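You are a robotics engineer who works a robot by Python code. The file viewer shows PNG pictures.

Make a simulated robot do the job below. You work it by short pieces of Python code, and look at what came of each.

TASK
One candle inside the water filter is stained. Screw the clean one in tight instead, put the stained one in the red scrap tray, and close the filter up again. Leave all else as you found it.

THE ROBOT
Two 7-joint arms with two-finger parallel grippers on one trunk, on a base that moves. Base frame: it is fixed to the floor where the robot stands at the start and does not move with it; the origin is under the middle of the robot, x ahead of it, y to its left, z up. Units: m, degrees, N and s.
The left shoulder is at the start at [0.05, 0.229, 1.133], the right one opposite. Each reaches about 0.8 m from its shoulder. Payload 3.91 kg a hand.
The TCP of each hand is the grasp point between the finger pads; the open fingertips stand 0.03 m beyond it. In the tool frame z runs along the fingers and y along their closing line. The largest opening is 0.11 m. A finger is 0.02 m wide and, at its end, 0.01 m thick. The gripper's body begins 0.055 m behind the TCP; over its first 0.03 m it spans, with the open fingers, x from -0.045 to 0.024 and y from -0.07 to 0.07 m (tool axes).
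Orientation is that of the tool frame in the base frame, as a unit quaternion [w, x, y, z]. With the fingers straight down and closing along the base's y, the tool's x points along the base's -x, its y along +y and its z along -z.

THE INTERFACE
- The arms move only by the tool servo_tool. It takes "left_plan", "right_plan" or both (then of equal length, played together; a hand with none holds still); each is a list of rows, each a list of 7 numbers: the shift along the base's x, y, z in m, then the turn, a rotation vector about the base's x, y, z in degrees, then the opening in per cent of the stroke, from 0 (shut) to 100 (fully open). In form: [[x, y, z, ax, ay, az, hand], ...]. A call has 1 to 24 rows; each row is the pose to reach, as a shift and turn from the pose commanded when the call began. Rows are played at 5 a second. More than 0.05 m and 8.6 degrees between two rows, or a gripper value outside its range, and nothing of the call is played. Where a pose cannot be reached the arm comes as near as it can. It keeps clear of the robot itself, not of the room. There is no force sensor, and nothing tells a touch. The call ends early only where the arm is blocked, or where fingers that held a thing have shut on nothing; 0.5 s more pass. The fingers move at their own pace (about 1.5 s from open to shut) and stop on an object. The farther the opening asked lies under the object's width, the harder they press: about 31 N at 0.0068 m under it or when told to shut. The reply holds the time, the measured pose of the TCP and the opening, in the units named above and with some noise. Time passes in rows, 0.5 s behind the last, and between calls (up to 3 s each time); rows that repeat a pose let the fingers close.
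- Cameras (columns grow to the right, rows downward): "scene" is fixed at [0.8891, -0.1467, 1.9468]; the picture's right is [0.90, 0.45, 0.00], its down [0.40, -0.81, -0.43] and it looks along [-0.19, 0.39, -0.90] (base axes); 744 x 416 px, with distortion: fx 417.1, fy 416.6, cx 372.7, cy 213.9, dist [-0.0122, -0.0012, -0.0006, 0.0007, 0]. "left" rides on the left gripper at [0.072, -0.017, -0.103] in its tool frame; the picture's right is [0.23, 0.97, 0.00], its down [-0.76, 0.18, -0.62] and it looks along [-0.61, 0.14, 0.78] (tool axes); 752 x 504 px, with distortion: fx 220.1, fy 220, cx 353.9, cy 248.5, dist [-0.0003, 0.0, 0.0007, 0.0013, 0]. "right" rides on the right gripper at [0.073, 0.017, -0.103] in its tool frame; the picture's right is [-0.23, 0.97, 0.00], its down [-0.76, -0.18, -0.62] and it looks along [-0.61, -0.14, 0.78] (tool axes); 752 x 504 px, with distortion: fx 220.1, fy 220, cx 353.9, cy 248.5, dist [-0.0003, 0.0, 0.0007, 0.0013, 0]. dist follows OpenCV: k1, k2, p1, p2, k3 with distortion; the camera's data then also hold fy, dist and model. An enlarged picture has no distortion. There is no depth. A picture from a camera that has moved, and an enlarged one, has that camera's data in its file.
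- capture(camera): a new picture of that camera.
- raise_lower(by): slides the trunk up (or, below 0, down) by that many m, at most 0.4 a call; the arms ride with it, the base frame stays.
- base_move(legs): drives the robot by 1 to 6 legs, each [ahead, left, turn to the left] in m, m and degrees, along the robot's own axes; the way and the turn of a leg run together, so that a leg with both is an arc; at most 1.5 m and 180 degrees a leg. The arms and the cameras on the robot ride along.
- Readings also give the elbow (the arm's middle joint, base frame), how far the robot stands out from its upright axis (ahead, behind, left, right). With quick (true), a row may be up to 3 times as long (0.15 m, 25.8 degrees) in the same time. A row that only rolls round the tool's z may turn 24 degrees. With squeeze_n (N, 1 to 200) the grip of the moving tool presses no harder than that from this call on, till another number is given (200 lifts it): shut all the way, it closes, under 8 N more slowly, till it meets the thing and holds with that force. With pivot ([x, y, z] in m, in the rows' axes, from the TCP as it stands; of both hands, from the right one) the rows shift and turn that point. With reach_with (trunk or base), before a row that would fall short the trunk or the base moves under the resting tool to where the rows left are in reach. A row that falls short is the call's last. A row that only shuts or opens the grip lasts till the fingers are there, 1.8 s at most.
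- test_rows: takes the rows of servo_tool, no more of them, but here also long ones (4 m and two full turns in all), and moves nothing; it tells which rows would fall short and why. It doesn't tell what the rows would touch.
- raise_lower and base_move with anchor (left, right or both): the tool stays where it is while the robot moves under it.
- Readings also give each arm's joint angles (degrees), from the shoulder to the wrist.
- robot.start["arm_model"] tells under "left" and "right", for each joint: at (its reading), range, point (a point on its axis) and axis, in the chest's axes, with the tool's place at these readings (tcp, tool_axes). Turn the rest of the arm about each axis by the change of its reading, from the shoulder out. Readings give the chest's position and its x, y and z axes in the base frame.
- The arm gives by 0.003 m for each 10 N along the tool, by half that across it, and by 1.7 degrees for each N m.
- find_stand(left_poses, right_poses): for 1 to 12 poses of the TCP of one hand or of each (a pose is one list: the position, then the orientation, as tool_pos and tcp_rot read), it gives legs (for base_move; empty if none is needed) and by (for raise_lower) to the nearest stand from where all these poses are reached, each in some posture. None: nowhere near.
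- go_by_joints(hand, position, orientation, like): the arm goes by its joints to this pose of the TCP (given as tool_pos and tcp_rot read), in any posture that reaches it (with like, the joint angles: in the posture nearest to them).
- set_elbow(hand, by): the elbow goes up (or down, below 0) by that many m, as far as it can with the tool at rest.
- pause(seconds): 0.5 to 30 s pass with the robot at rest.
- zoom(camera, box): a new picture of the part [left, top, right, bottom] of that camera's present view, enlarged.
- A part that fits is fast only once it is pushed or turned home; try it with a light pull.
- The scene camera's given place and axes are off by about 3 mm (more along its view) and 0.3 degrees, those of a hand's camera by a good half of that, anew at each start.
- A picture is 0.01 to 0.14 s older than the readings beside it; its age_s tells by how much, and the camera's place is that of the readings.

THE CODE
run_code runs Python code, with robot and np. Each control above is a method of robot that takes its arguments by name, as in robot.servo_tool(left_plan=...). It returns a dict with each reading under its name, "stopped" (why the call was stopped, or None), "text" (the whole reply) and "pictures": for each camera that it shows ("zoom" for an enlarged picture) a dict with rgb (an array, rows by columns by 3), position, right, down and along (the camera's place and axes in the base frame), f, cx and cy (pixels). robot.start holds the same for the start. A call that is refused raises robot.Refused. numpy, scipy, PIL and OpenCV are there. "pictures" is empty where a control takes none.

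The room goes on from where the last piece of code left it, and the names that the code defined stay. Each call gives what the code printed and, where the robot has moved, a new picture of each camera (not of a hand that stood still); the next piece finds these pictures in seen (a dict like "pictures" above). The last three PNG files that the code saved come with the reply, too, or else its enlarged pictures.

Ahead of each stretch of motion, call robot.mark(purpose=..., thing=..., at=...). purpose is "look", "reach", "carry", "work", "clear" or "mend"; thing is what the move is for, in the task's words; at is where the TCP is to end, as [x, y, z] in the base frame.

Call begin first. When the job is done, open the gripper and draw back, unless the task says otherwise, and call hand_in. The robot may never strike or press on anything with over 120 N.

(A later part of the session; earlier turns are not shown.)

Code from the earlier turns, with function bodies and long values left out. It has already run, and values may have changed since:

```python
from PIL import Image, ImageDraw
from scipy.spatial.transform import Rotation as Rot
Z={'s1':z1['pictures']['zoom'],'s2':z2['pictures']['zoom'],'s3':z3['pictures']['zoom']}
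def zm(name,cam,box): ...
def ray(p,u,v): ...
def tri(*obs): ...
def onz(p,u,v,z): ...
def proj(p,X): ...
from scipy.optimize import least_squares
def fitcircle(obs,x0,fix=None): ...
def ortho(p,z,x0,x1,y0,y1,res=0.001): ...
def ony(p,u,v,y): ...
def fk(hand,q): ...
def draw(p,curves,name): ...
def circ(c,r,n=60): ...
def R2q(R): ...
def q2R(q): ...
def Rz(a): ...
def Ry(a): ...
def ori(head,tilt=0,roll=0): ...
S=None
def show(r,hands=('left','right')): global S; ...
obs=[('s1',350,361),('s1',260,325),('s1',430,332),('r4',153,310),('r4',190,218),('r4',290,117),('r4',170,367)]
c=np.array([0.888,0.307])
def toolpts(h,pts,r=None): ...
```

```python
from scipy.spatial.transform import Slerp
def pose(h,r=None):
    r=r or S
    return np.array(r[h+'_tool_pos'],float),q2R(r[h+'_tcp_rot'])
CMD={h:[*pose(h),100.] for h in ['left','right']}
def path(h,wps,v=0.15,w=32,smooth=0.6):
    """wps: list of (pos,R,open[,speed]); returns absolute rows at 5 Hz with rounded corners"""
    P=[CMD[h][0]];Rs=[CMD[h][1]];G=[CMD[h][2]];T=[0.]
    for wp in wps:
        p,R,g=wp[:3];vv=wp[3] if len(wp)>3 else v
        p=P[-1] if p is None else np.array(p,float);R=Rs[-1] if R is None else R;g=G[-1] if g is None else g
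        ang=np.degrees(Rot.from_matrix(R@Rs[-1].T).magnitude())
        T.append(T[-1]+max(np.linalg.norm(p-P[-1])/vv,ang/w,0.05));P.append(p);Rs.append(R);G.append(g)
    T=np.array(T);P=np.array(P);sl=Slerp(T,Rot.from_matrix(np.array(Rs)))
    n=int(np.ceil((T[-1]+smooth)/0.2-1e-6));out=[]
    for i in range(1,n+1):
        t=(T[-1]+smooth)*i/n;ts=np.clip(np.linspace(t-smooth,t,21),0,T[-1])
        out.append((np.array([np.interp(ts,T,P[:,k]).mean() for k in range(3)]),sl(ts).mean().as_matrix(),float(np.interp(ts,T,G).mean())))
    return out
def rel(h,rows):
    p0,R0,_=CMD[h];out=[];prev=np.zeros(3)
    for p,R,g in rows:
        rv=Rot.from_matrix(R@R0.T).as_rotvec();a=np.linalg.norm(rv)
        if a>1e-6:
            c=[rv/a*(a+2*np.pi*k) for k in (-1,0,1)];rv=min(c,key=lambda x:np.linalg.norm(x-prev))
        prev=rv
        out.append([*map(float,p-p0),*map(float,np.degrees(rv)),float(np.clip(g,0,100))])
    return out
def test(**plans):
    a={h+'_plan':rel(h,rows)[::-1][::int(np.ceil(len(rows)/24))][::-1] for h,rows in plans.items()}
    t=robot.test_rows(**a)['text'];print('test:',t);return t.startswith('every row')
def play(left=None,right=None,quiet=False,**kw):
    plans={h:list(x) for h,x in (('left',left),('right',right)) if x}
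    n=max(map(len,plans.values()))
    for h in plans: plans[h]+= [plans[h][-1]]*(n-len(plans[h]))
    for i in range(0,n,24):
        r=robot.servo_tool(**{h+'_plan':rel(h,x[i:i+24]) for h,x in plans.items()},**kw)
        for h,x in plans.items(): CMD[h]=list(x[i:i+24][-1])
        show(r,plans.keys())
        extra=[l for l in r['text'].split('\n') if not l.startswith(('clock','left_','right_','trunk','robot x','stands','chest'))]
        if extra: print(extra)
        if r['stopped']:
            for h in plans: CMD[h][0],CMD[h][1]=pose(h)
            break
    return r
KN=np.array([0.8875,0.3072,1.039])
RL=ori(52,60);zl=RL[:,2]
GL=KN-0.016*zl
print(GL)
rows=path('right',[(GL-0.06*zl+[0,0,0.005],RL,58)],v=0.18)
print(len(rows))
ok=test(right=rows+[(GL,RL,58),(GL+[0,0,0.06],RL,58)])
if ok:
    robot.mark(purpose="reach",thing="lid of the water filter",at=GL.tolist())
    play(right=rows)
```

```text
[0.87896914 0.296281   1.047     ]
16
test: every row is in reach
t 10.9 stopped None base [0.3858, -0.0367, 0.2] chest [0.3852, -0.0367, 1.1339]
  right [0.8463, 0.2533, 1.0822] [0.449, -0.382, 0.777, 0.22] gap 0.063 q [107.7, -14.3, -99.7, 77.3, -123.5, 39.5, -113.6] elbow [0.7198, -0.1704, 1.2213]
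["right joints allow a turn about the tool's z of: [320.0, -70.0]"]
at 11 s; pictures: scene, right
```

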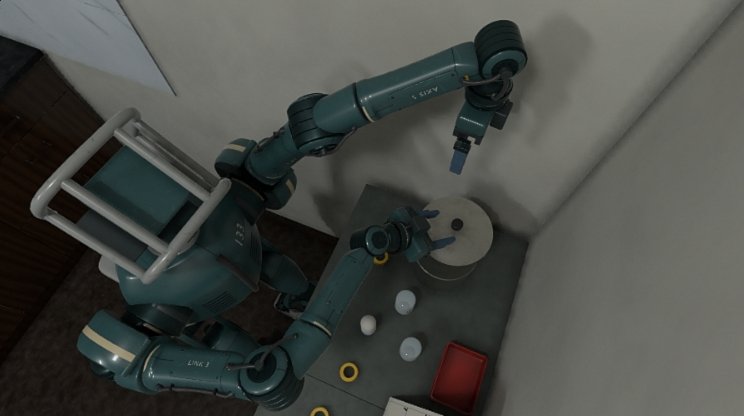

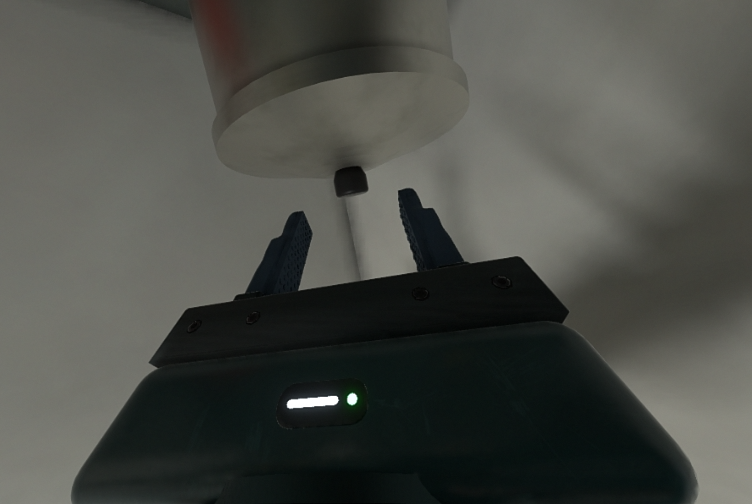

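```python
zm('r8','right',[200,30,480,215])
c=KN[:2]
draw('r8',[(circ([*c,1.010],0.093),(255,0,0)),(circ([*c,1.000],0.093),(255,128,0)),(circ([*c,1.046],0.0143),(0,255,0)),(circ([*c,1.02],0.0143),(0,255,255))],'a.png')
zm('r9','right',[315,150,390,205]);draw('r9',[(circ([*c,1.046],0.0143),(0,255,0)),(circ([*c,1.02],0.0143),(0,255,255))],'b.png')
```

```text
r8 2.68 times; it has an f, cx and cy of its own
r9 9.13 times; it has an f, cx and cy of its own
at 11 s; pictures: a.png, b.png
```

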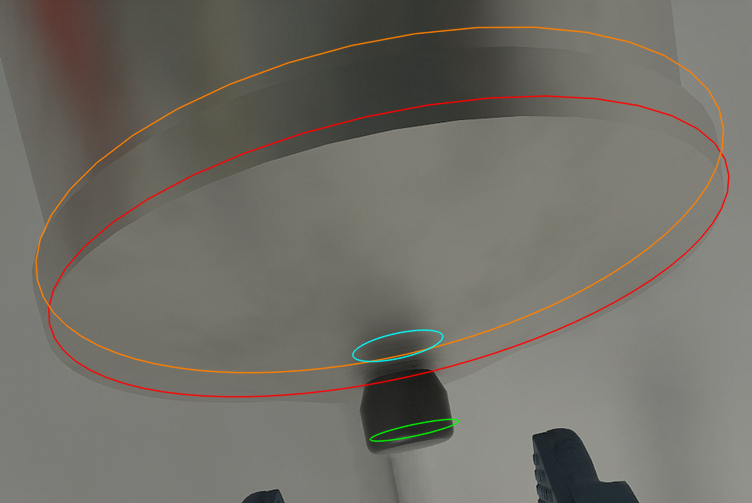

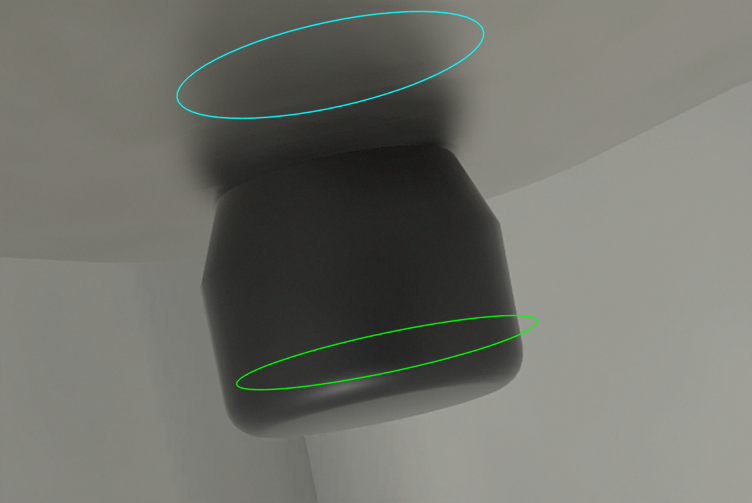

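```python
print(tri(('s5',372,195),('l2',374,307),('r5',440,264),('r9',383,408)))
GL=np.array([0.8877,0.3070,1.046])-0.016*zl
robot.mark(purpose="reach",thing="lid of the water filter",at=GL.tolist())
rows=path('right',[(GL,RL,50)],v=0.08,smooth=0.4)+[(GL,RL,0)]
play(right=rows)
zm('r10','right',[230,100,500,300]);zm('l4','left',[275,75,400,205]);
```

```text
(array([0.8869, 0.3058, 1.0491]), [0.0011, 0.0023, 0.0013, 0.002])
t 13.2 stopped None base [0.3858, -0.0367, 0.2] chest [0.3852, -0.0367, 1.1339]
  right [0.8796, 0.2964, 1.056] [0.448, -0.383, 0.777, 0.219] gap 0.0268 q [99.5, -23.5, -98.7, 58.3, -120.1, 35.9, -126.9] elbow [0.7073, -0.1232, 1.1763]
["right joints allow a turn about the tool's z of: [310.0, -40.0]"]
r10 2.51 times; it has an f, cx and cy of its own
l4 3.86 times; it has an f, cx and cy of its own
at 13 s; pictures: scene, right, 040_zoom.png, 041_zoom.png
```

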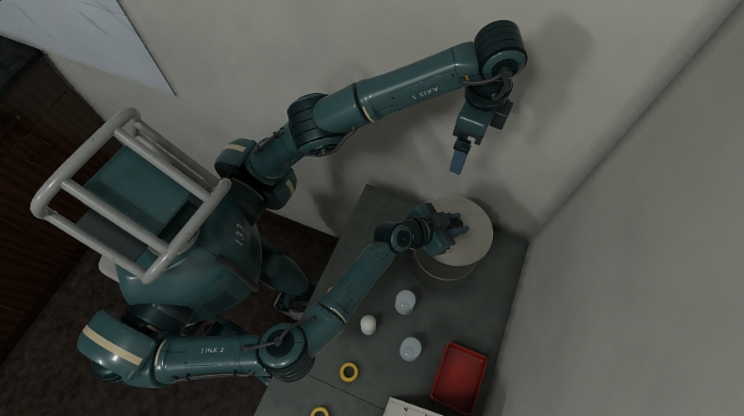

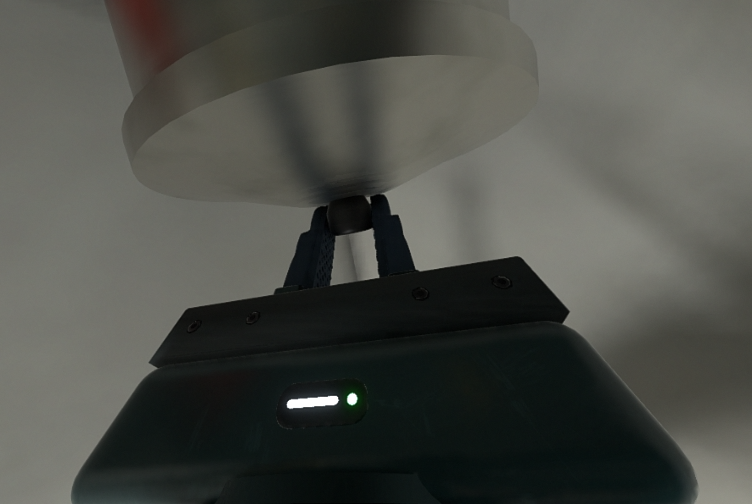

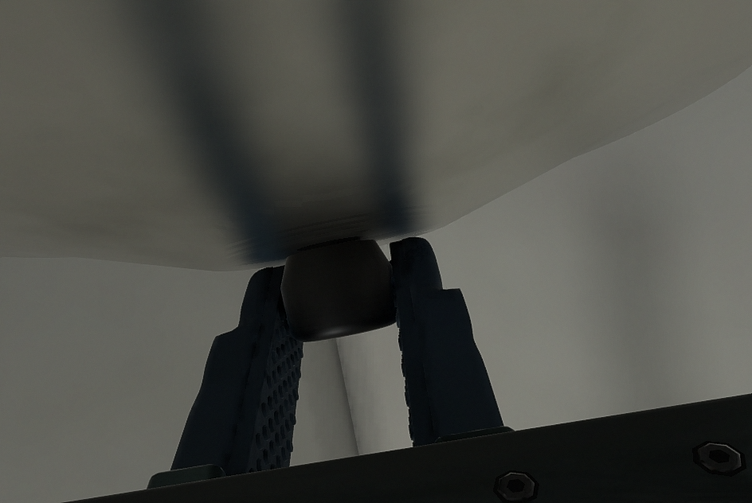

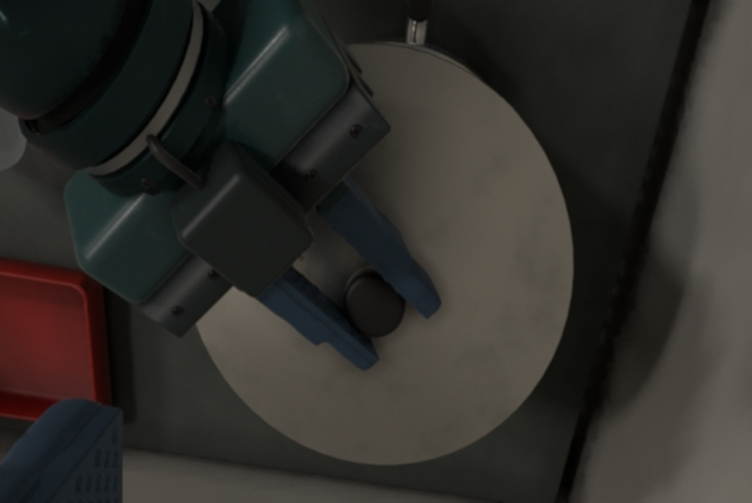

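```python
Z['right_lid0']=seen['right'];LID0=pose('right')
rows=path('right',[(GL+[0,0,0.02],RL,0,0.04),(GL+[0,0,0.06],RL,0,0.1)],smooth=0.4)
if test(right=rows):
    robot.mark(purpose="carry",thing="lid of the water filter",at=(GL+[0,0,0.06]).tolist())
    play(right=rows)
zm('l5','left',[275,75,400,205]);
```

```text
test: every row is in reach
t 15.1 stopped None base [0.3858, -0.0367, 0.2] chest [0.3853, -0.0366, 1.1338]
  right [0.8786, 0.2954, 1.1139] [0.448, -0.383, 0.777, 0.219] gap 0.0265 q [105.2, -23.5, -93.5, 56.1, -111.3, 39.6, -134.6] elbow [0.7037, -0.1249, 1.2019]
["right joints allow a turn about the tool's z of: [310.0, -40.0]"]
l5 3.86 times; it has an f, cx and cy of its own
at 15 s; pictures: scene, right, 045_zoom.png
```

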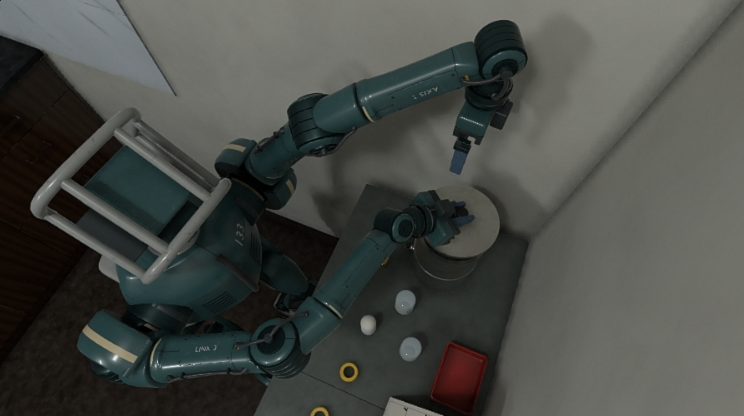

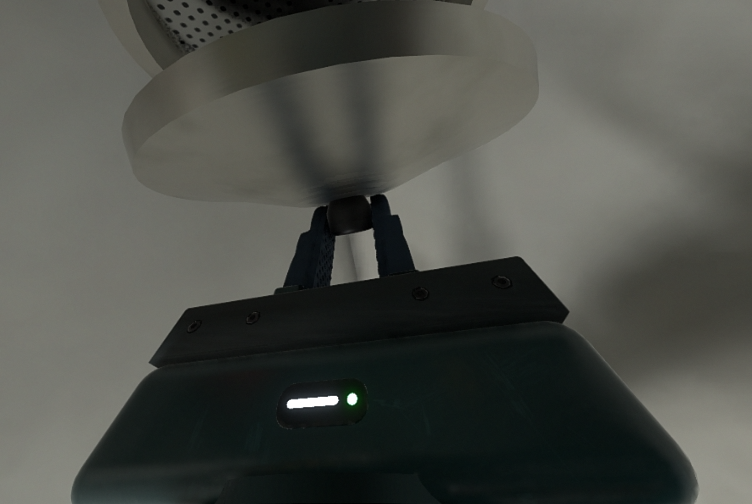

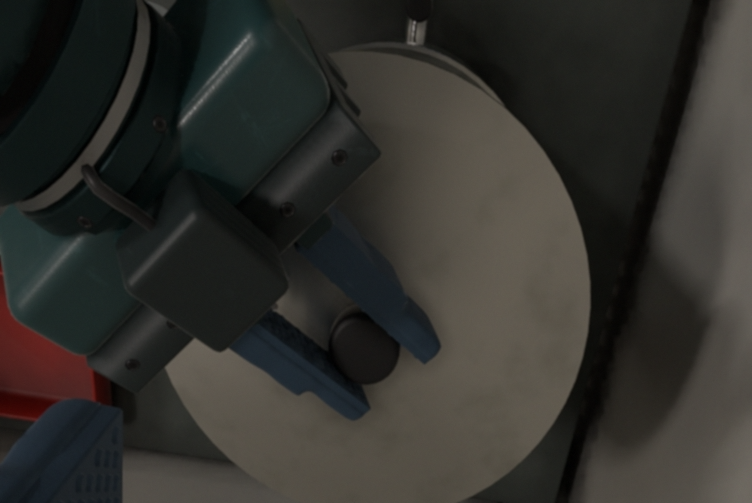

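```python
zm('r11','right',[90,0,330,110])
Image.fromarray(ortho('right1',0.752,0.5,1.2,-0.65,0.55,0.001)).save('o.png')
Image.fromarray(Z['r11']['rgb']).save('a.png')
```

```text
r11 3.11 times; it has an f, cx and cy of its own
at 15 s; pictures: o.png, a.png
```

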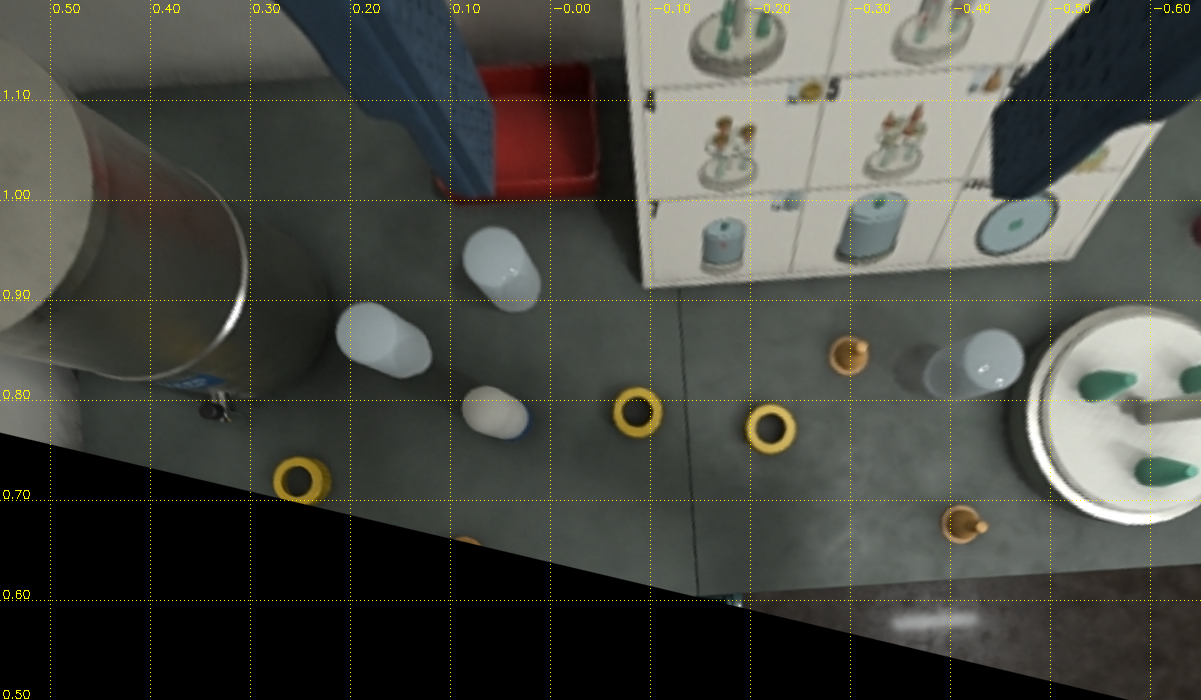

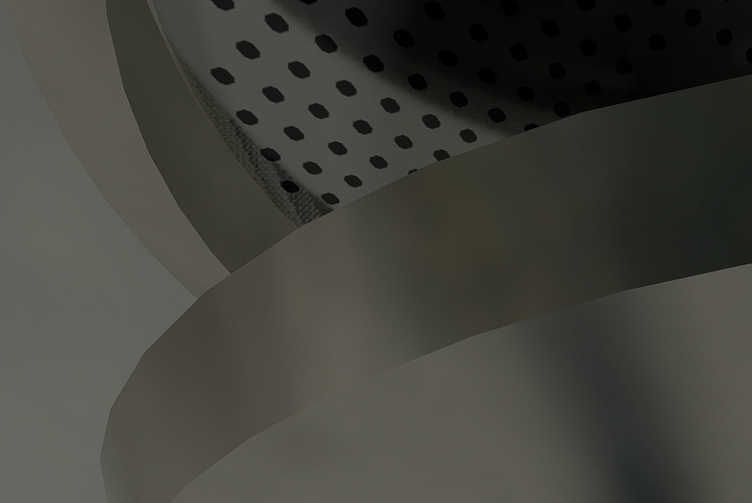

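```python
tgt=np.array([0.86,0.03,1.115])
rows=path('right',[(tgt,ori(35,60),0)],v=0.17)
if test(right=rows):
    robot.mark(purpose="carry",thing="lid of the water filter",at=tgt.tolist())
    play(right=rows)
zm('l6','left',[275,75,400,205]);zm('s8','scene',[405,190,505,280]);
```

```text
test: every row is in reach
t 17.7 stopped None base [0.3858, -0.0367, 0.2] chest [0.3853, -0.0368, 1.1337]
  right [0.8604, 0.0297, 1.116] [0.477, -0.263, 0.826, 0.149] gap 0.0265 q [110.2, 21.9, -95.1, 115.0, -129.9, 58.5, -103.3] elbow [0.7123, -0.3623, 1.2305]
["right joints allow a turn about the tool's z of: [330.0, -150.0]"]
l6 3.86 times; it has an f, cx and cy of its own
s8 4.62 times; it has an f, cx and cy of its own
at 18 s; pictures: scene, right, 050_zoom.png, 051_zoom.png
```

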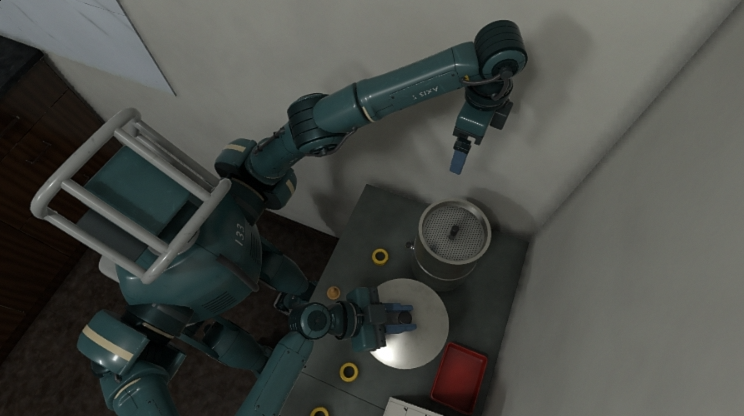

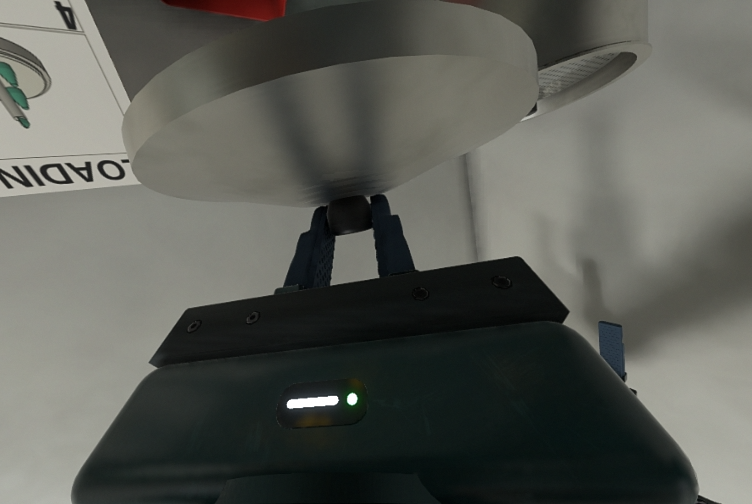

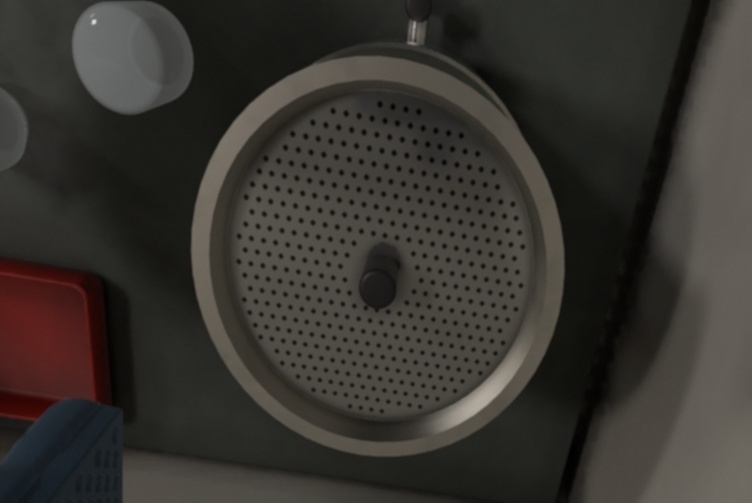

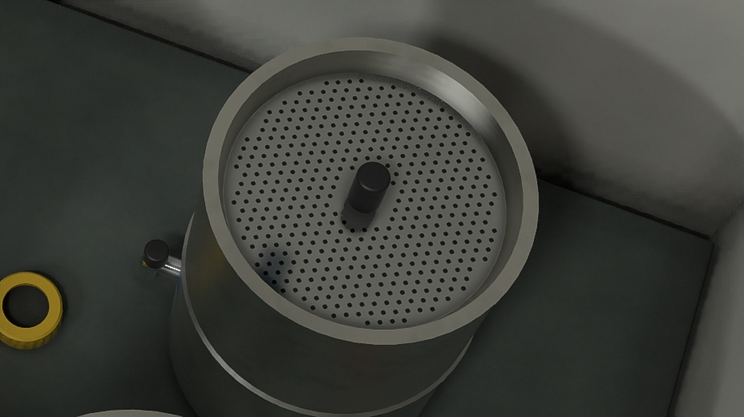

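```python
print('post top',tri(('s8',373,177),('l6',377,290)))
obs=[('s8',203,180),('s8',539,205),('s8',360,37),('s8',385,343),('l6',191,240),('l6',565,270),('l6',370,56),('l6',388,456)]
print('flange',fitcircle(obs,[0.9,0.3,1.0,0.1]))
obs=[('s8',218,180),('s8',524,205),('s8',360,50),('s8',385,329),('l6',209,240),('l6',547,270),('l6',370,80),('l6',388,441)]
print('flange in',fitcircle(obs,[0.9,0.3,1.0,0.1]))
obs=[('s8',225,190),('s8',506,215),('s8',355,73),('l6',229,240),('l6',532,270),('l6',375,90),('l6',388,420)]
print('floor',fitcircle(obs,[0.9,0.3,1.0,0.1]))
print('post r',17*np.dot(np.array([0.888,0.307,1.01])-Z['s8']['position'],Z['s8']['along'])/Z['s8']['f'])
for z in [0.97,0.98,0.99]: print(z,proj('s8',[0.8875,0.307,z]),proj('l6',[0.8875,0.307,z]))
obst={'ring1':(0.721,0.242,0.026),'ring2':(0.788,-0.087,0.026),'ring3':(0.772,-0.22,0.026),'teat':(0.648,0.084,0.019),'candle':(0.782,0.041,0.023),'b1':(0.844,0.139,0.027),'b2':(0.908,0.032,0.027),'filter':(0.888,0.307,0.09),'tap':(0.786,0.299,0.012),'teat2':(0.675,-0.41,0.019),'teat3':(0.845,-0.298,0.019)}
def clr(x,y): return min((np.hypot(x-a,y-b)-r,n) for n,(a,b,r) in obst.items())
def edge(x,y): return min(x-(0.568+(0.454-y)*0.065),(0.454+(x-0.568)*0.072)-y)
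for x,y in [(0.665,0.37),(0.675,0.375),(0.66,0.365),(0.675,-0.03),(0.665,-0.04),(0.685,-0.025),(0.67,-0.15),(1.03,0.21),(1.02,0.2),(0.66,0.17)]:
    print(x,y,clr(x,y),round(edge(x,y),3))
zm('s9','scene',[435,215,475,247]);zm('l7','left',[320,128,356,162]);
```

```text
post top (array([0.8874, 0.3074, 1.0151]), [0.0003, 0.0003])
flange (array([0.8872, 0.3078, 1.0049, 0.0893]), array([-0.0011,  0.0005, -0.0009, -0.0006,  0.0009,  0.0008,  0.001 ,
       -0.0005]))
flange in (array([0.8873, 0.3077, 1.0042, 0.0812]), array([-0.0011,  0.0009, -0.0004, -0.0005,  0.0007,  0.0004,  0.0008,
       -0.0009]))
floor (array([0.8878, 0.308 , 0.9849, 0.0762]), array([-0.0013,  0.0005,  0.    ,  0.0001, -0.0002,  0.0013, -0.0004]))
post r 0.008995492792699367
0.97 [[357.43848029 210.71814712]] [[381.25232892 266.8090397 ]]
0.98 [[360.59388682 203.6311007 ]] [[380.22736289 271.77653155]]
0.99 [[363.80409276 196.42097473]] [[379.16472539 276.92659794]]
0.665 0.37 (np.float64(0.11371399357258383), 'ring1') 0.091
0.675 0.375 (np.float64(0.11473023839957067), 'ring1') 0.087
0.66 0.365 (np.float64(0.11129530217745978), 'ring1') 0.086
0.675 -0.03 (np.float64(0.09815374513859983), 'teat') 0.076
0.665 -0.04 (np.float64(0.10567383946707107), 'ring2') 0.065
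0.685 -0.025 (np.float64(0.09422063050907692), 'ring2') 0.086
0.67 -0.15 (np.float64(0.09770933675353691), 'ring3') 0.063
1.03 0.21 (np.float64(0.08196802028284214), 'filter') 0.277
1.02 0.2 (np.float64(0.07992056967889438), 'filter') 0.287
0.66 0.17 (np.float64(0.06783317338436964), 'teat') 0.074
s9 12.99 times; it has an f, cx and cy of its own
l7 14.75 times; it has an f, cx and cy of its own
at 18 s; pictures: 053_zoom.png, 054_zoom.png
```

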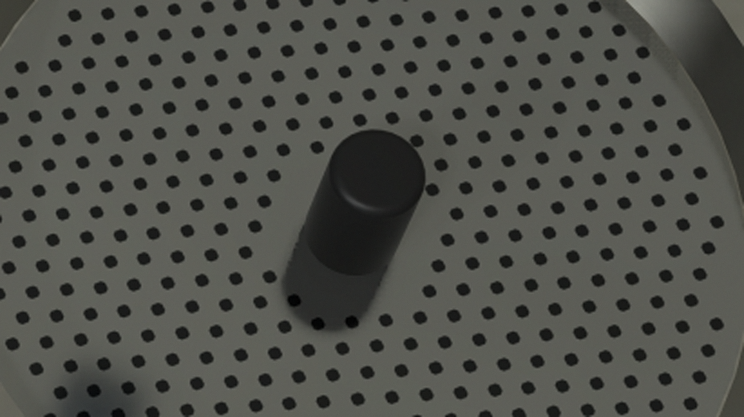

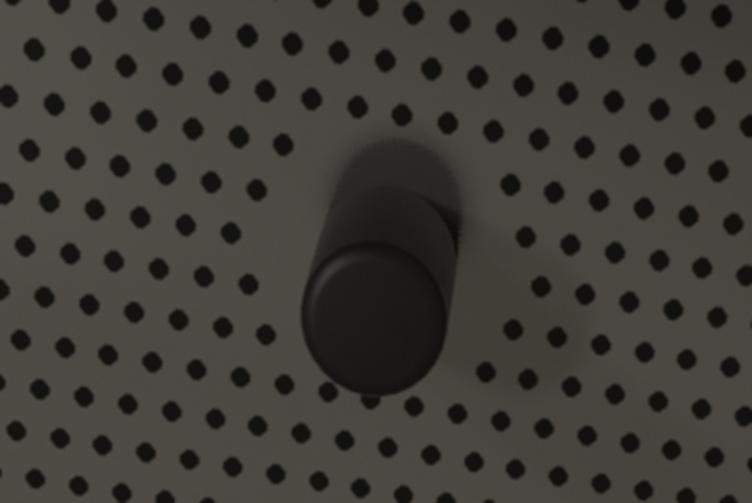

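```python
robot.mark(purpose="carry",thing="lid of the water filter",at=[0.842,-0.219,1.115])
r=robot.base_move(legs=[[0.0,-0.085,-20]]);show(r)
for h in CMD: CMD[h][0],CMD[h][1]=pose(h)
print(r['chest axes'])
```

```text
t 19.4 stopped None base [0.3707, -0.1178, -20.1] chest [0.3699, -0.122, 1.1328]
  left [0.9272, 0.0633, 1.3412] [0.001, 0.175, 0.985, 0.0] gap 0.1099 q [147.6, -1.0, 132.1, 39.7, 26.8, 115.1, 149.3] elbow [0.6656, 0.0239, 1.388]
  right [0.8398, -0.2204, 1.1152] [0.494, -0.113, 0.859, 0.067] gap 0.0265 q [110.1, 21.9, -95.0, 115.0, -129.7, 58.3, -103.3] elbow [0.5681, -0.5404, 1.2358]
[[0.9396, -0.3422, 0.0], [0.3422, 0.9396, 0.0005], [-0.0001, -0.0005, 1.0]]
at 19 s; pictures: scene, right, left
```

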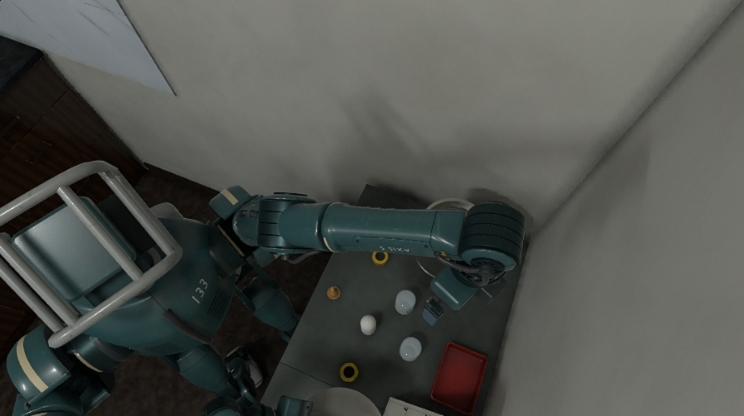

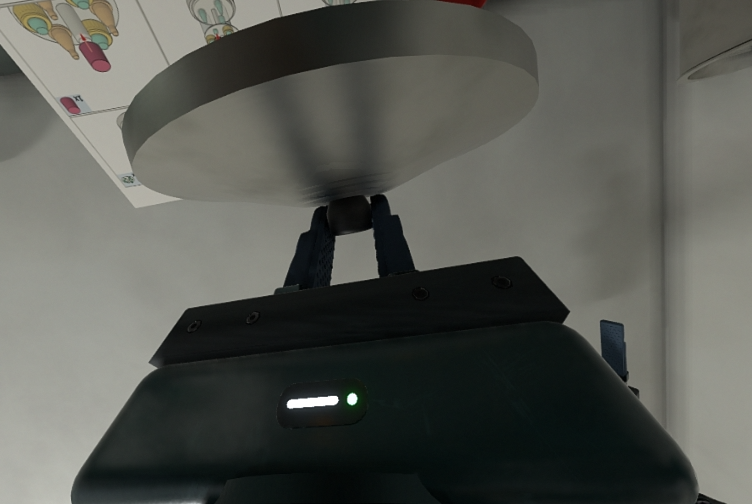

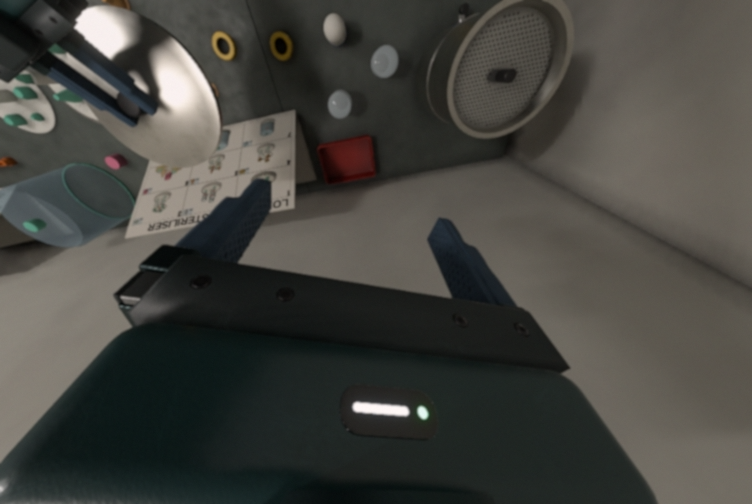

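```python
for k in seen: Z[k+'2']=seen[k]
zm('l8','left',[300,0,580,195])
draw('l8',[(circ([0.8873,0.3077,1.005],0.0893),(255,0,0)),(circ([0.8874,0.3074,1.015],0.009),(0,255,0))],'a.png')
def vline(*obs):
    A=[];b=[]
    for p,u,v in obs:
        o,d=ray(Z[p],u,v);n=np.array([-d[1],d[0]]);n/=np.linalg.norm(n);A.append(n);b.append(n@o[:2])
    x=np.linalg.lstsq(np.array(A),np.array(b),rcond=None)[0];return x.round(4),(np.array(A)@x-b).round(4)
print('wall corner',vline(('scene0',636,122),('scene0',700,52),('right2',666,200),('left2',640,232),('left1',402,260)))
POST=np.array([0.8874,0.3075,1.015])
RS=ori(-70)
rows=path('left',[([0.8874,0.3075,1.13],RS,50),([0.8874,0.3075,1.075],RS,45,0.1)],v=0.18)
if test(left=rows):
    robot.mark(purpose="reach",thing="strainer in the water filter",at=[0.8874,0.3075,1.022])
    play(left=rows)
zm('l9','left',[200,60,500,280])
draw('l9',[(circ([0.8873,0.3077,1.005],0.0893),(255,0,0)),(circ([0.8874,0.3074,1.015],0.009),(0,255,0)),(circ([0.8874,0.3074,0.985],0.009),(0,255,255))],'b.png')
```

```text
l8 2.57 times; it has an f, cx and cy of its own
wall corner (array([1.1132, 0.5183]), array([-0.    ,  0.0014, -0.0039,  0.0024,  0.0002]))
test: every row is in reach
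t 22.8 stopped None base [0.3706, -0.118, -20.1] chest [0.3701, -0.1219, 1.133]
  left [0.8888, 0.3077, 1.0753] [0.001, 0.574, 0.819, 0.001] gap 0.0495 q [148.0, 15.9, 123.3, 86.0, 20.6, 64.7, 64.7] elbow [0.6855, 0.1123, 1.3762]
["left joints allow a turn about the tool's z of: [260.0, -130.0]"]
l9 2.28 times; it has an f, cx and cy of its own
at 23 s; pictures: scene, left, a.png, b.png
```

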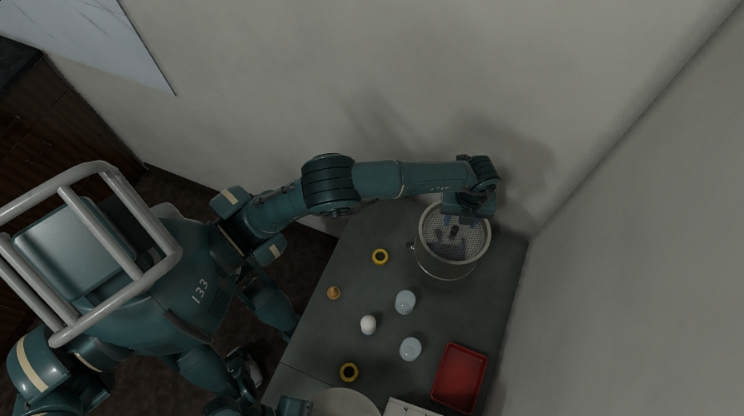

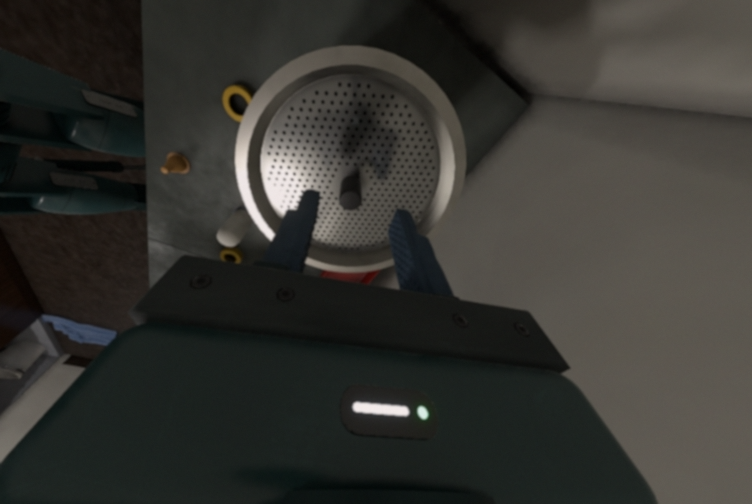

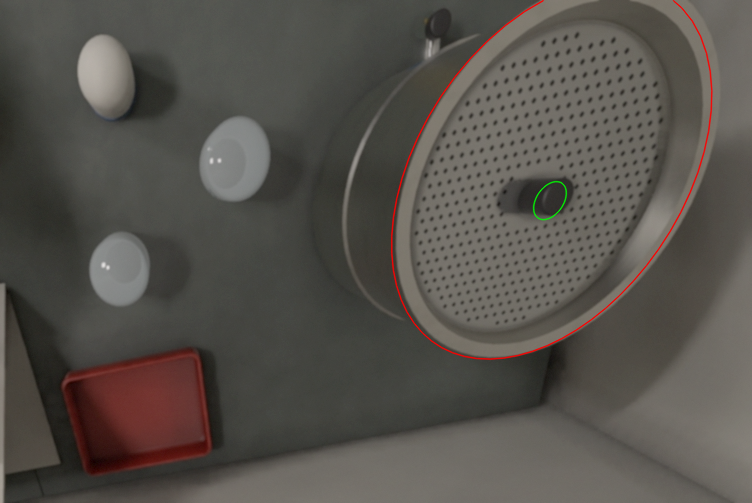

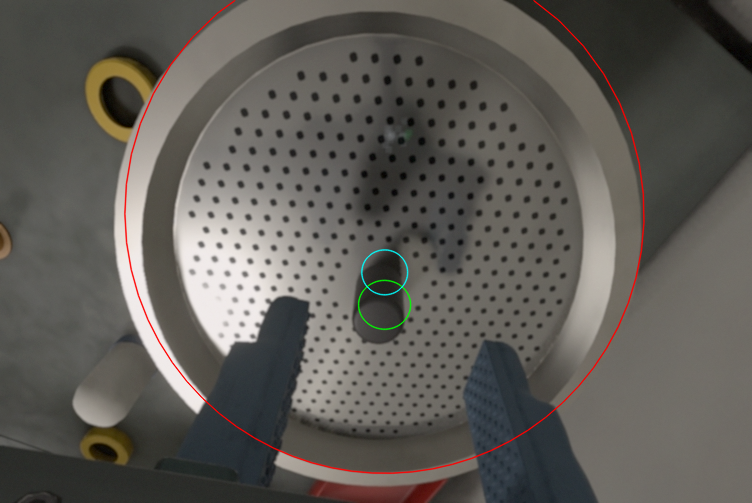

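```python
def avgcam(cam,n=8):
    ps=[];rs=[];tp=[];tq=[]
    for i in range(n):
        r=robot.capture(camera=cam);p=r['pictures'][cam]
        ps.append(p['position']);rs.append(np.array([p['right'],p['down'],p['along']]).T)
    return np.array(ps),Rot.from_matrix(np.array(rs)),r
ps,rs,r=avgcam('left');print(ps.mean(0),ps.std(0),np.degrees((rs*rs.mean().inv()).as_rotvec().std(0)),r.keys(),r['text'])
print(Z['l9']['position'])
g=S['left_finger_gap']/2
print(proj('l9',toolpts('left',[[0.01,-g,0.03],[0.01,g,0.03],[-0.01,-g,0.03],[-0.01,g,0.03]])))
zm('l10','left',[280,165,430,255]);
draw('l10',[(toolpts('left',[[0.01,s*g,0],[0.01,s*g,0.03],[-0.01,s*g,0.03],[-0.01,s*g,0]]),(255,0,0)) for s in (-1,1)]+[(circ([0.8874,0.3074,1.015],0.009),(0,255,0))],'a.png')
zm('s10','scene',[425,195,495,250]);
draw('s10',[(toolpts('left',[[0.01,s*g,0],[0.01,s*g,0.03],[-0.01,s*g,0.03],[-0.01,s*g,0]]),(255,0,0)) for s in (-1,1)]+[(circ([0.8874,0.3074,1.015],0.009),(0,255,0))],'b.png')
```

```text
[0.8474 0.3699 1.178 ] [1.11022302e-16 5.55111512e-17 0.00000000e+00] [0. 0. 0.] dict_keys(['stopped', 'text', 'taken', 'pictures']) taken
[0.8474 0.3699 1.178 ]
[[310.9705241  301.73552525]
 [478.21459301 337.58215417]
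 [302.15500691 361.99380127]
 [457.07223035 392.50292494]]
l10 5.01 times; it has an f, cx and cy of its own
s10 7.57 times; it has an f, cx and cy of its own
at 23 s; pictures: a.png, b.png
```

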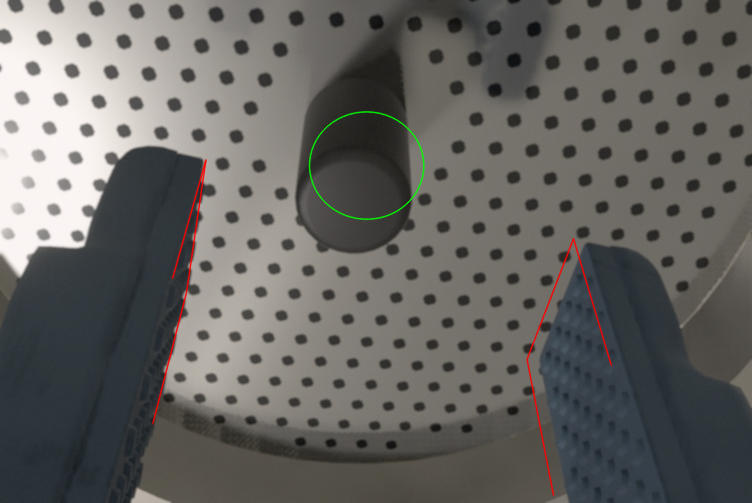

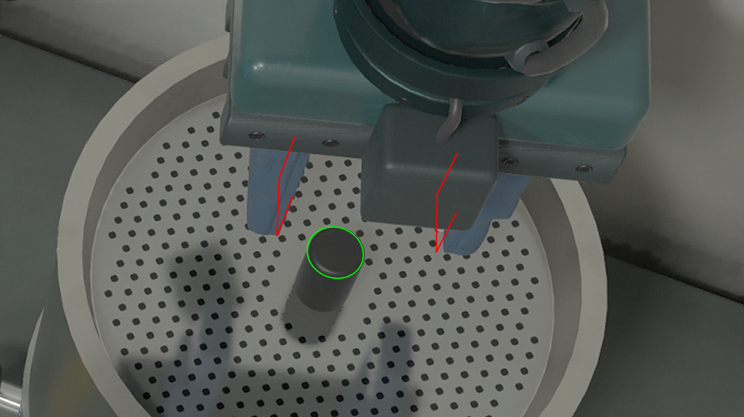

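```python
def camof(n): return {'s':'scene','l':'left','r':'right'}[n[0]]
CAL={c:np.zeros(6) for c in ['scene','left','right']}
def fixed(n,cal=None,cam=None):
    p=dict(Z[n]) if isinstance(n,str) else dict(n);c=(cal or CAL)[cam or camof(n)]
    M=np.array([p['right'],p['down'],p['along']]).T
    p['position']=np.array(p['position'])+M@c[:3];M=M@Rot.from_rotvec(c[3:]).as_matrix()
    p['right'],p['down'],p['along']=M.T
    return p
OBS={'post':[('s9',377,171),('l7',374,319),('l8',555,200),('l10',353,202)],
'knob':[('s5',372,195),('l2',374,307),('r5',440,264),('r9',383,408)],
'dome':[('s2',349,182),('r3',395,340),('r7',288,124),('l8',106,75),('l9',100,401)],
'corner':[('s1',53,14),('l1',651,71),('r2',622,76)],
'ring1':[('s1',101,275),('l1',406,184)],
'ring2':[('s2',281,353),('l1',66,175),('r2',102,364),('r6',208,107)],
'teat':[('s2',224,67),('l1',225,81)],
'foot':[('l3',275,97),('r6',222,235),('s3',313,384)],
'b2':[('r7',275,419),('l3',411,156),('s2',497,268),('l8',120,269)]}
FING=[('l10',(203+586)/2,(158+243)/2,toolpts('left',[[0.01,-g-0.001,0.03],[0.01,g+0.001,0.03]])),('s10',(277+444)/2,(235+253)/2,toolpts('left',[[-0.01,-g-0.001,0.03],[-0.01,g+0.001,0.03]]))]
def bundle():
    names=list(OBS);x0=np.concatenate([np.zeros(18)]+[tri(*OBS[n])[0] for n in names])
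    def res(x):
        cal=dict(zip(['scene','left','right'],x[:18].reshape(3,6)));r=[]
        r+=list(cal['scene']/[.003,.003,.006,.005,.005,.005])
        for c in ['left','right']: r+=list(cal[c]/[.0017,.0017,.003,.003,.003,.003])
        for i,n in enumerate(names):
            X=x[18+3*i:21+3*i]
            for pn,u,v in OBS[n]:
                o,d=ray(fixed(pn,cal),u,v);e=X-o;L=e@d;r+=list((e-L*d)/np.hypot(0.0005,0.001*L))
        for pn,u,v,X in FING:
            r+=list((proj(fixed(pn,cal),X).mean(0)-[u,v])/4)
        return np.array(r)
    s=least_squares(res,x0)
    for c,v in zip(['scene','left','right'],s.x[:18].reshape(3,6)): CAL[c]=v;print(c,(v[:3]*1000).round(1),np.degrees(v[3:]).round(2))
    for n in names: print(n,tri(*[(fixed(a),u,v) for a,u,v in OBS[n]]))
bundle()
```

```text
scene [0.8 0.9 4.3] [ 0.17 -0.12  0.1 ]
left [-1.2 -0.1 -0.3] [ 0.06  0.01 -0.12]
right [ 1.9 -0.9 -2.8] [-0.14 -0.04 -0.02]
post (array([0.8851, 0.3051, 1.0231]), [0.0002, 0.0013, 0.0007, 0.0008])
knob (array([0.885 , 0.3058, 1.0503]), [0.0003, 0.0004, 0.0002, 0.0002])
dome (array([0.7797, 0.0421, 0.8397]), [0.0002, 0.0001, 0.0003, 0.0008, 0.0008])
corner (array([0.566 , 0.4525, 0.7601]), [0.0012, 0.0012, 0.0009])
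ring1 (array([0.7183, 0.242 , 0.7804]), [0.0005, 0.0005])
ring2 (array([ 0.7847, -0.0844,  0.7779]), [0.0003, 0.0016, 0.0015, 0.0005])
teat (array([0.6455, 0.0854, 0.8054]), [0.0006, 0.0006])
foot (array([ 0.9097, -0.0904,  0.7644]), [0.0005, 0.0007, 0.0005])
b2 (array([0.9047, 0.0331, 0.851 ]), [0.001, 0.0001, 0.0006, 0.0015])
at 23 s; pictures: none, as the robot has not moved
```

```python
print(onz(fixed('l10'),353,202,1.022),onz(fixed('l10'),353,202,1.019))
obs=[('s8',225,190),('s8',506,215),('s8',355,73),('l6',229,240),('l6',532,270),('l6',375,90),('l6',388,420),('l9',173,235),('l9',583,235),('l9',385,33),('l9',380,437)]
print('floor',fitcircle([(fixed(a),u,v) for a,u,v in obs],[0.9,0.3,1.0,0.1]))
GS=np.array([0.885,0.3052,1.027])
robot.mark(purpose="reach",thing="strainer in the water filter",at=GS.tolist())
play(left=path('left',[(GS,RS,36)],v=0.07,smooth=0.4)+[(GS,RS,0)])
zm('l11','left',[200,60,500,300]);
```

```text
[0.8859 0.3038 1.022 ] [0.8866 0.3026 1.019 ]
floor (array([0.8848, 0.3057, 0.9949, 0.0747]), array([-0.0005,  0.0005, -0.0007, -0.0008,  0.0003,  0.0008, -0.0002,
        0.0007,  0.0002, -0.0005,  0.0002]))
t 24.9 stopped None base [0.3706, -0.118, -20.1] chest [0.37, -0.1218, 1.1329]
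  left [0.8859, 0.3057, 1.028] [0.0, 0.574, 0.819, 0.001] gap 0.0169 q [145.2, 18.1, 126.0, 90.0, 21.8, 57.2, 63.8] elbow [0.6992, 0.1254, 1.3618]
["left joints allow a turn about the tool's z of: [270.0, -130.0]"]
l11 2.09 times; it has an f, cx and cy of its own
at 25 s; pictures: scene, left, 073_zoom.png
```

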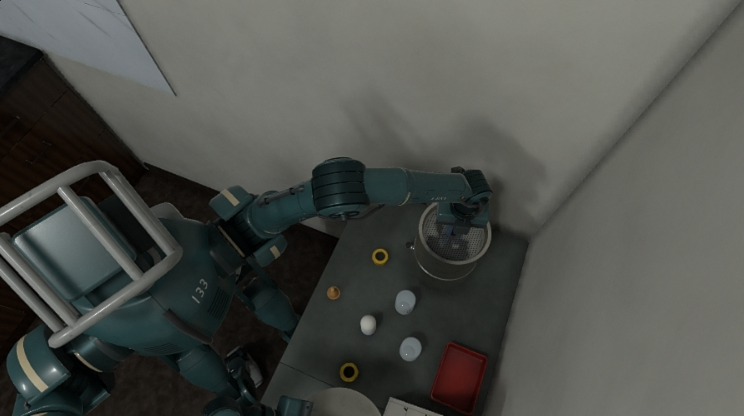

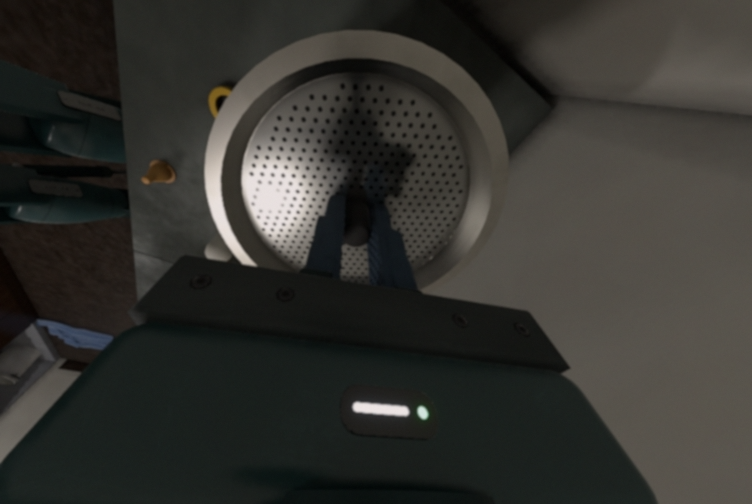

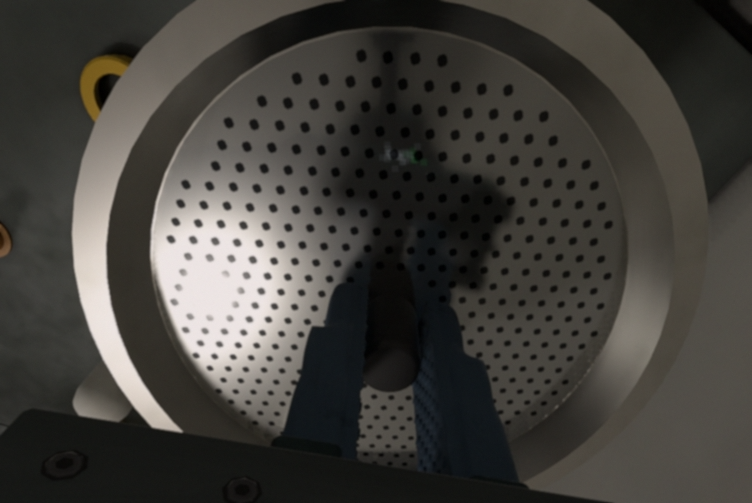

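```python
Z['left_str0']=seen['left'];STR0=pose('left')
SP=np.array([0.663,0.365]);RS2=ori(-160)
rows=path('left',[(GS+[0,0,0.025],RS,0,0.06),(GS+[0,0,0.07],RS,0,0.12),([*SP,1.085],ori(-118),0),([*SP,0.85],RS2,0),([*SP,0.825],RS2,0,0.08)],v=0.17,w=36)
if test(left=rows+[(np.array([*SP,0.79]),RS2,0)]):
    robot.mark(purpose="carry",thing="strainer of the water filter",at=[*SP,0.795])
    play(left=rows)
zm('s11','scene',[405,190,505,280]);zm('s12','scene',[325,165,430,275]);
```

```text
test: every row is in reach
t 29.9 stopped None base [0.3706, -0.118, -20.1] chest [0.37, -0.1218, 1.1325]
  left [0.663, 0.3662, 0.8255] [0.001, 0.984, 0.175, 0.001] gap 0.0169 q [159.2, 49.5, 108.8, 116.8, 30.5, 12.4, -67.5] elbow [0.6496, 0.2844, 1.3044]
["left joints allow a turn about the tool's z of: [140.0, -270.0]"]
s11 4.62 times; it has an f, cx and cy of its own
s12 3.78 times; it has an f, cx and cy of its own
at 30 s; pictures: scene, left, 077_zoom.png, 078_zoom.png
```

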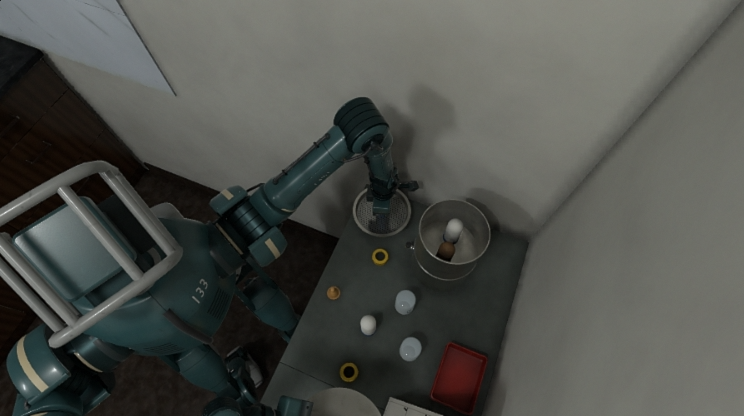

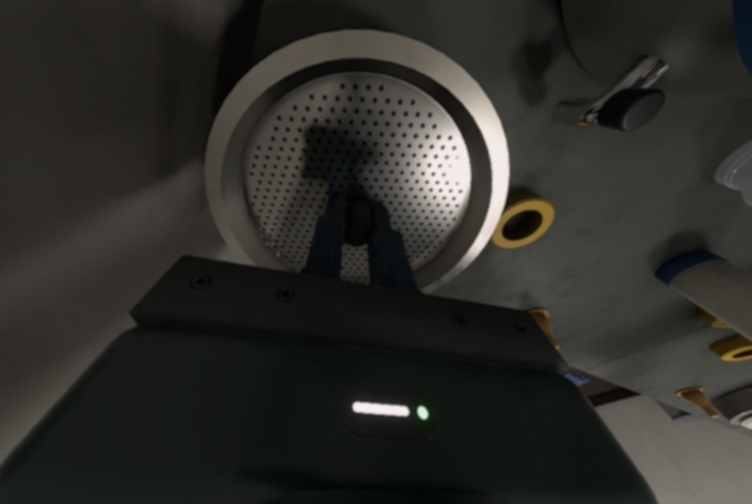

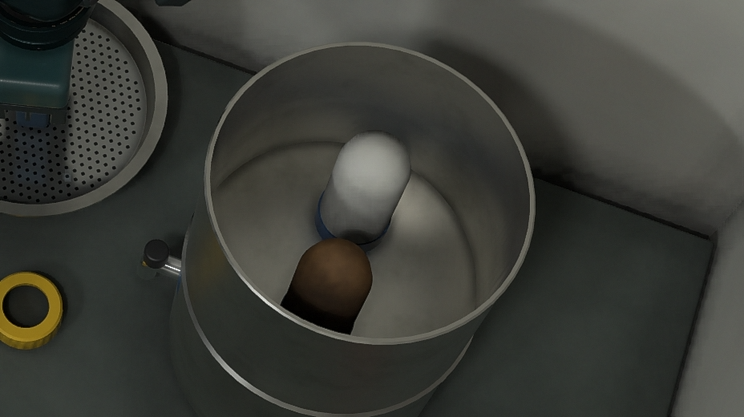

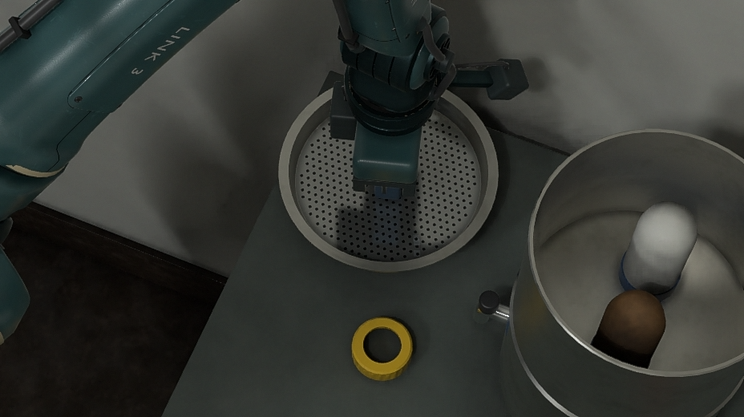

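```python
zm('l12','left',[480,180,570,260]);zm('l13','left',[630,225,752,340]);zm('l14','left',[540,0,740,140]);
```

```text
l12 6.29 times; it has an f, cx and cy of its own
l13 4.38 times; it has an f, cx and cy of its own
l14 3.59 times; it has an f, cx and cy of its own
at 30 s; pictures: 080_zoom.png, 081_zoom.png, 082_zoom.png
```

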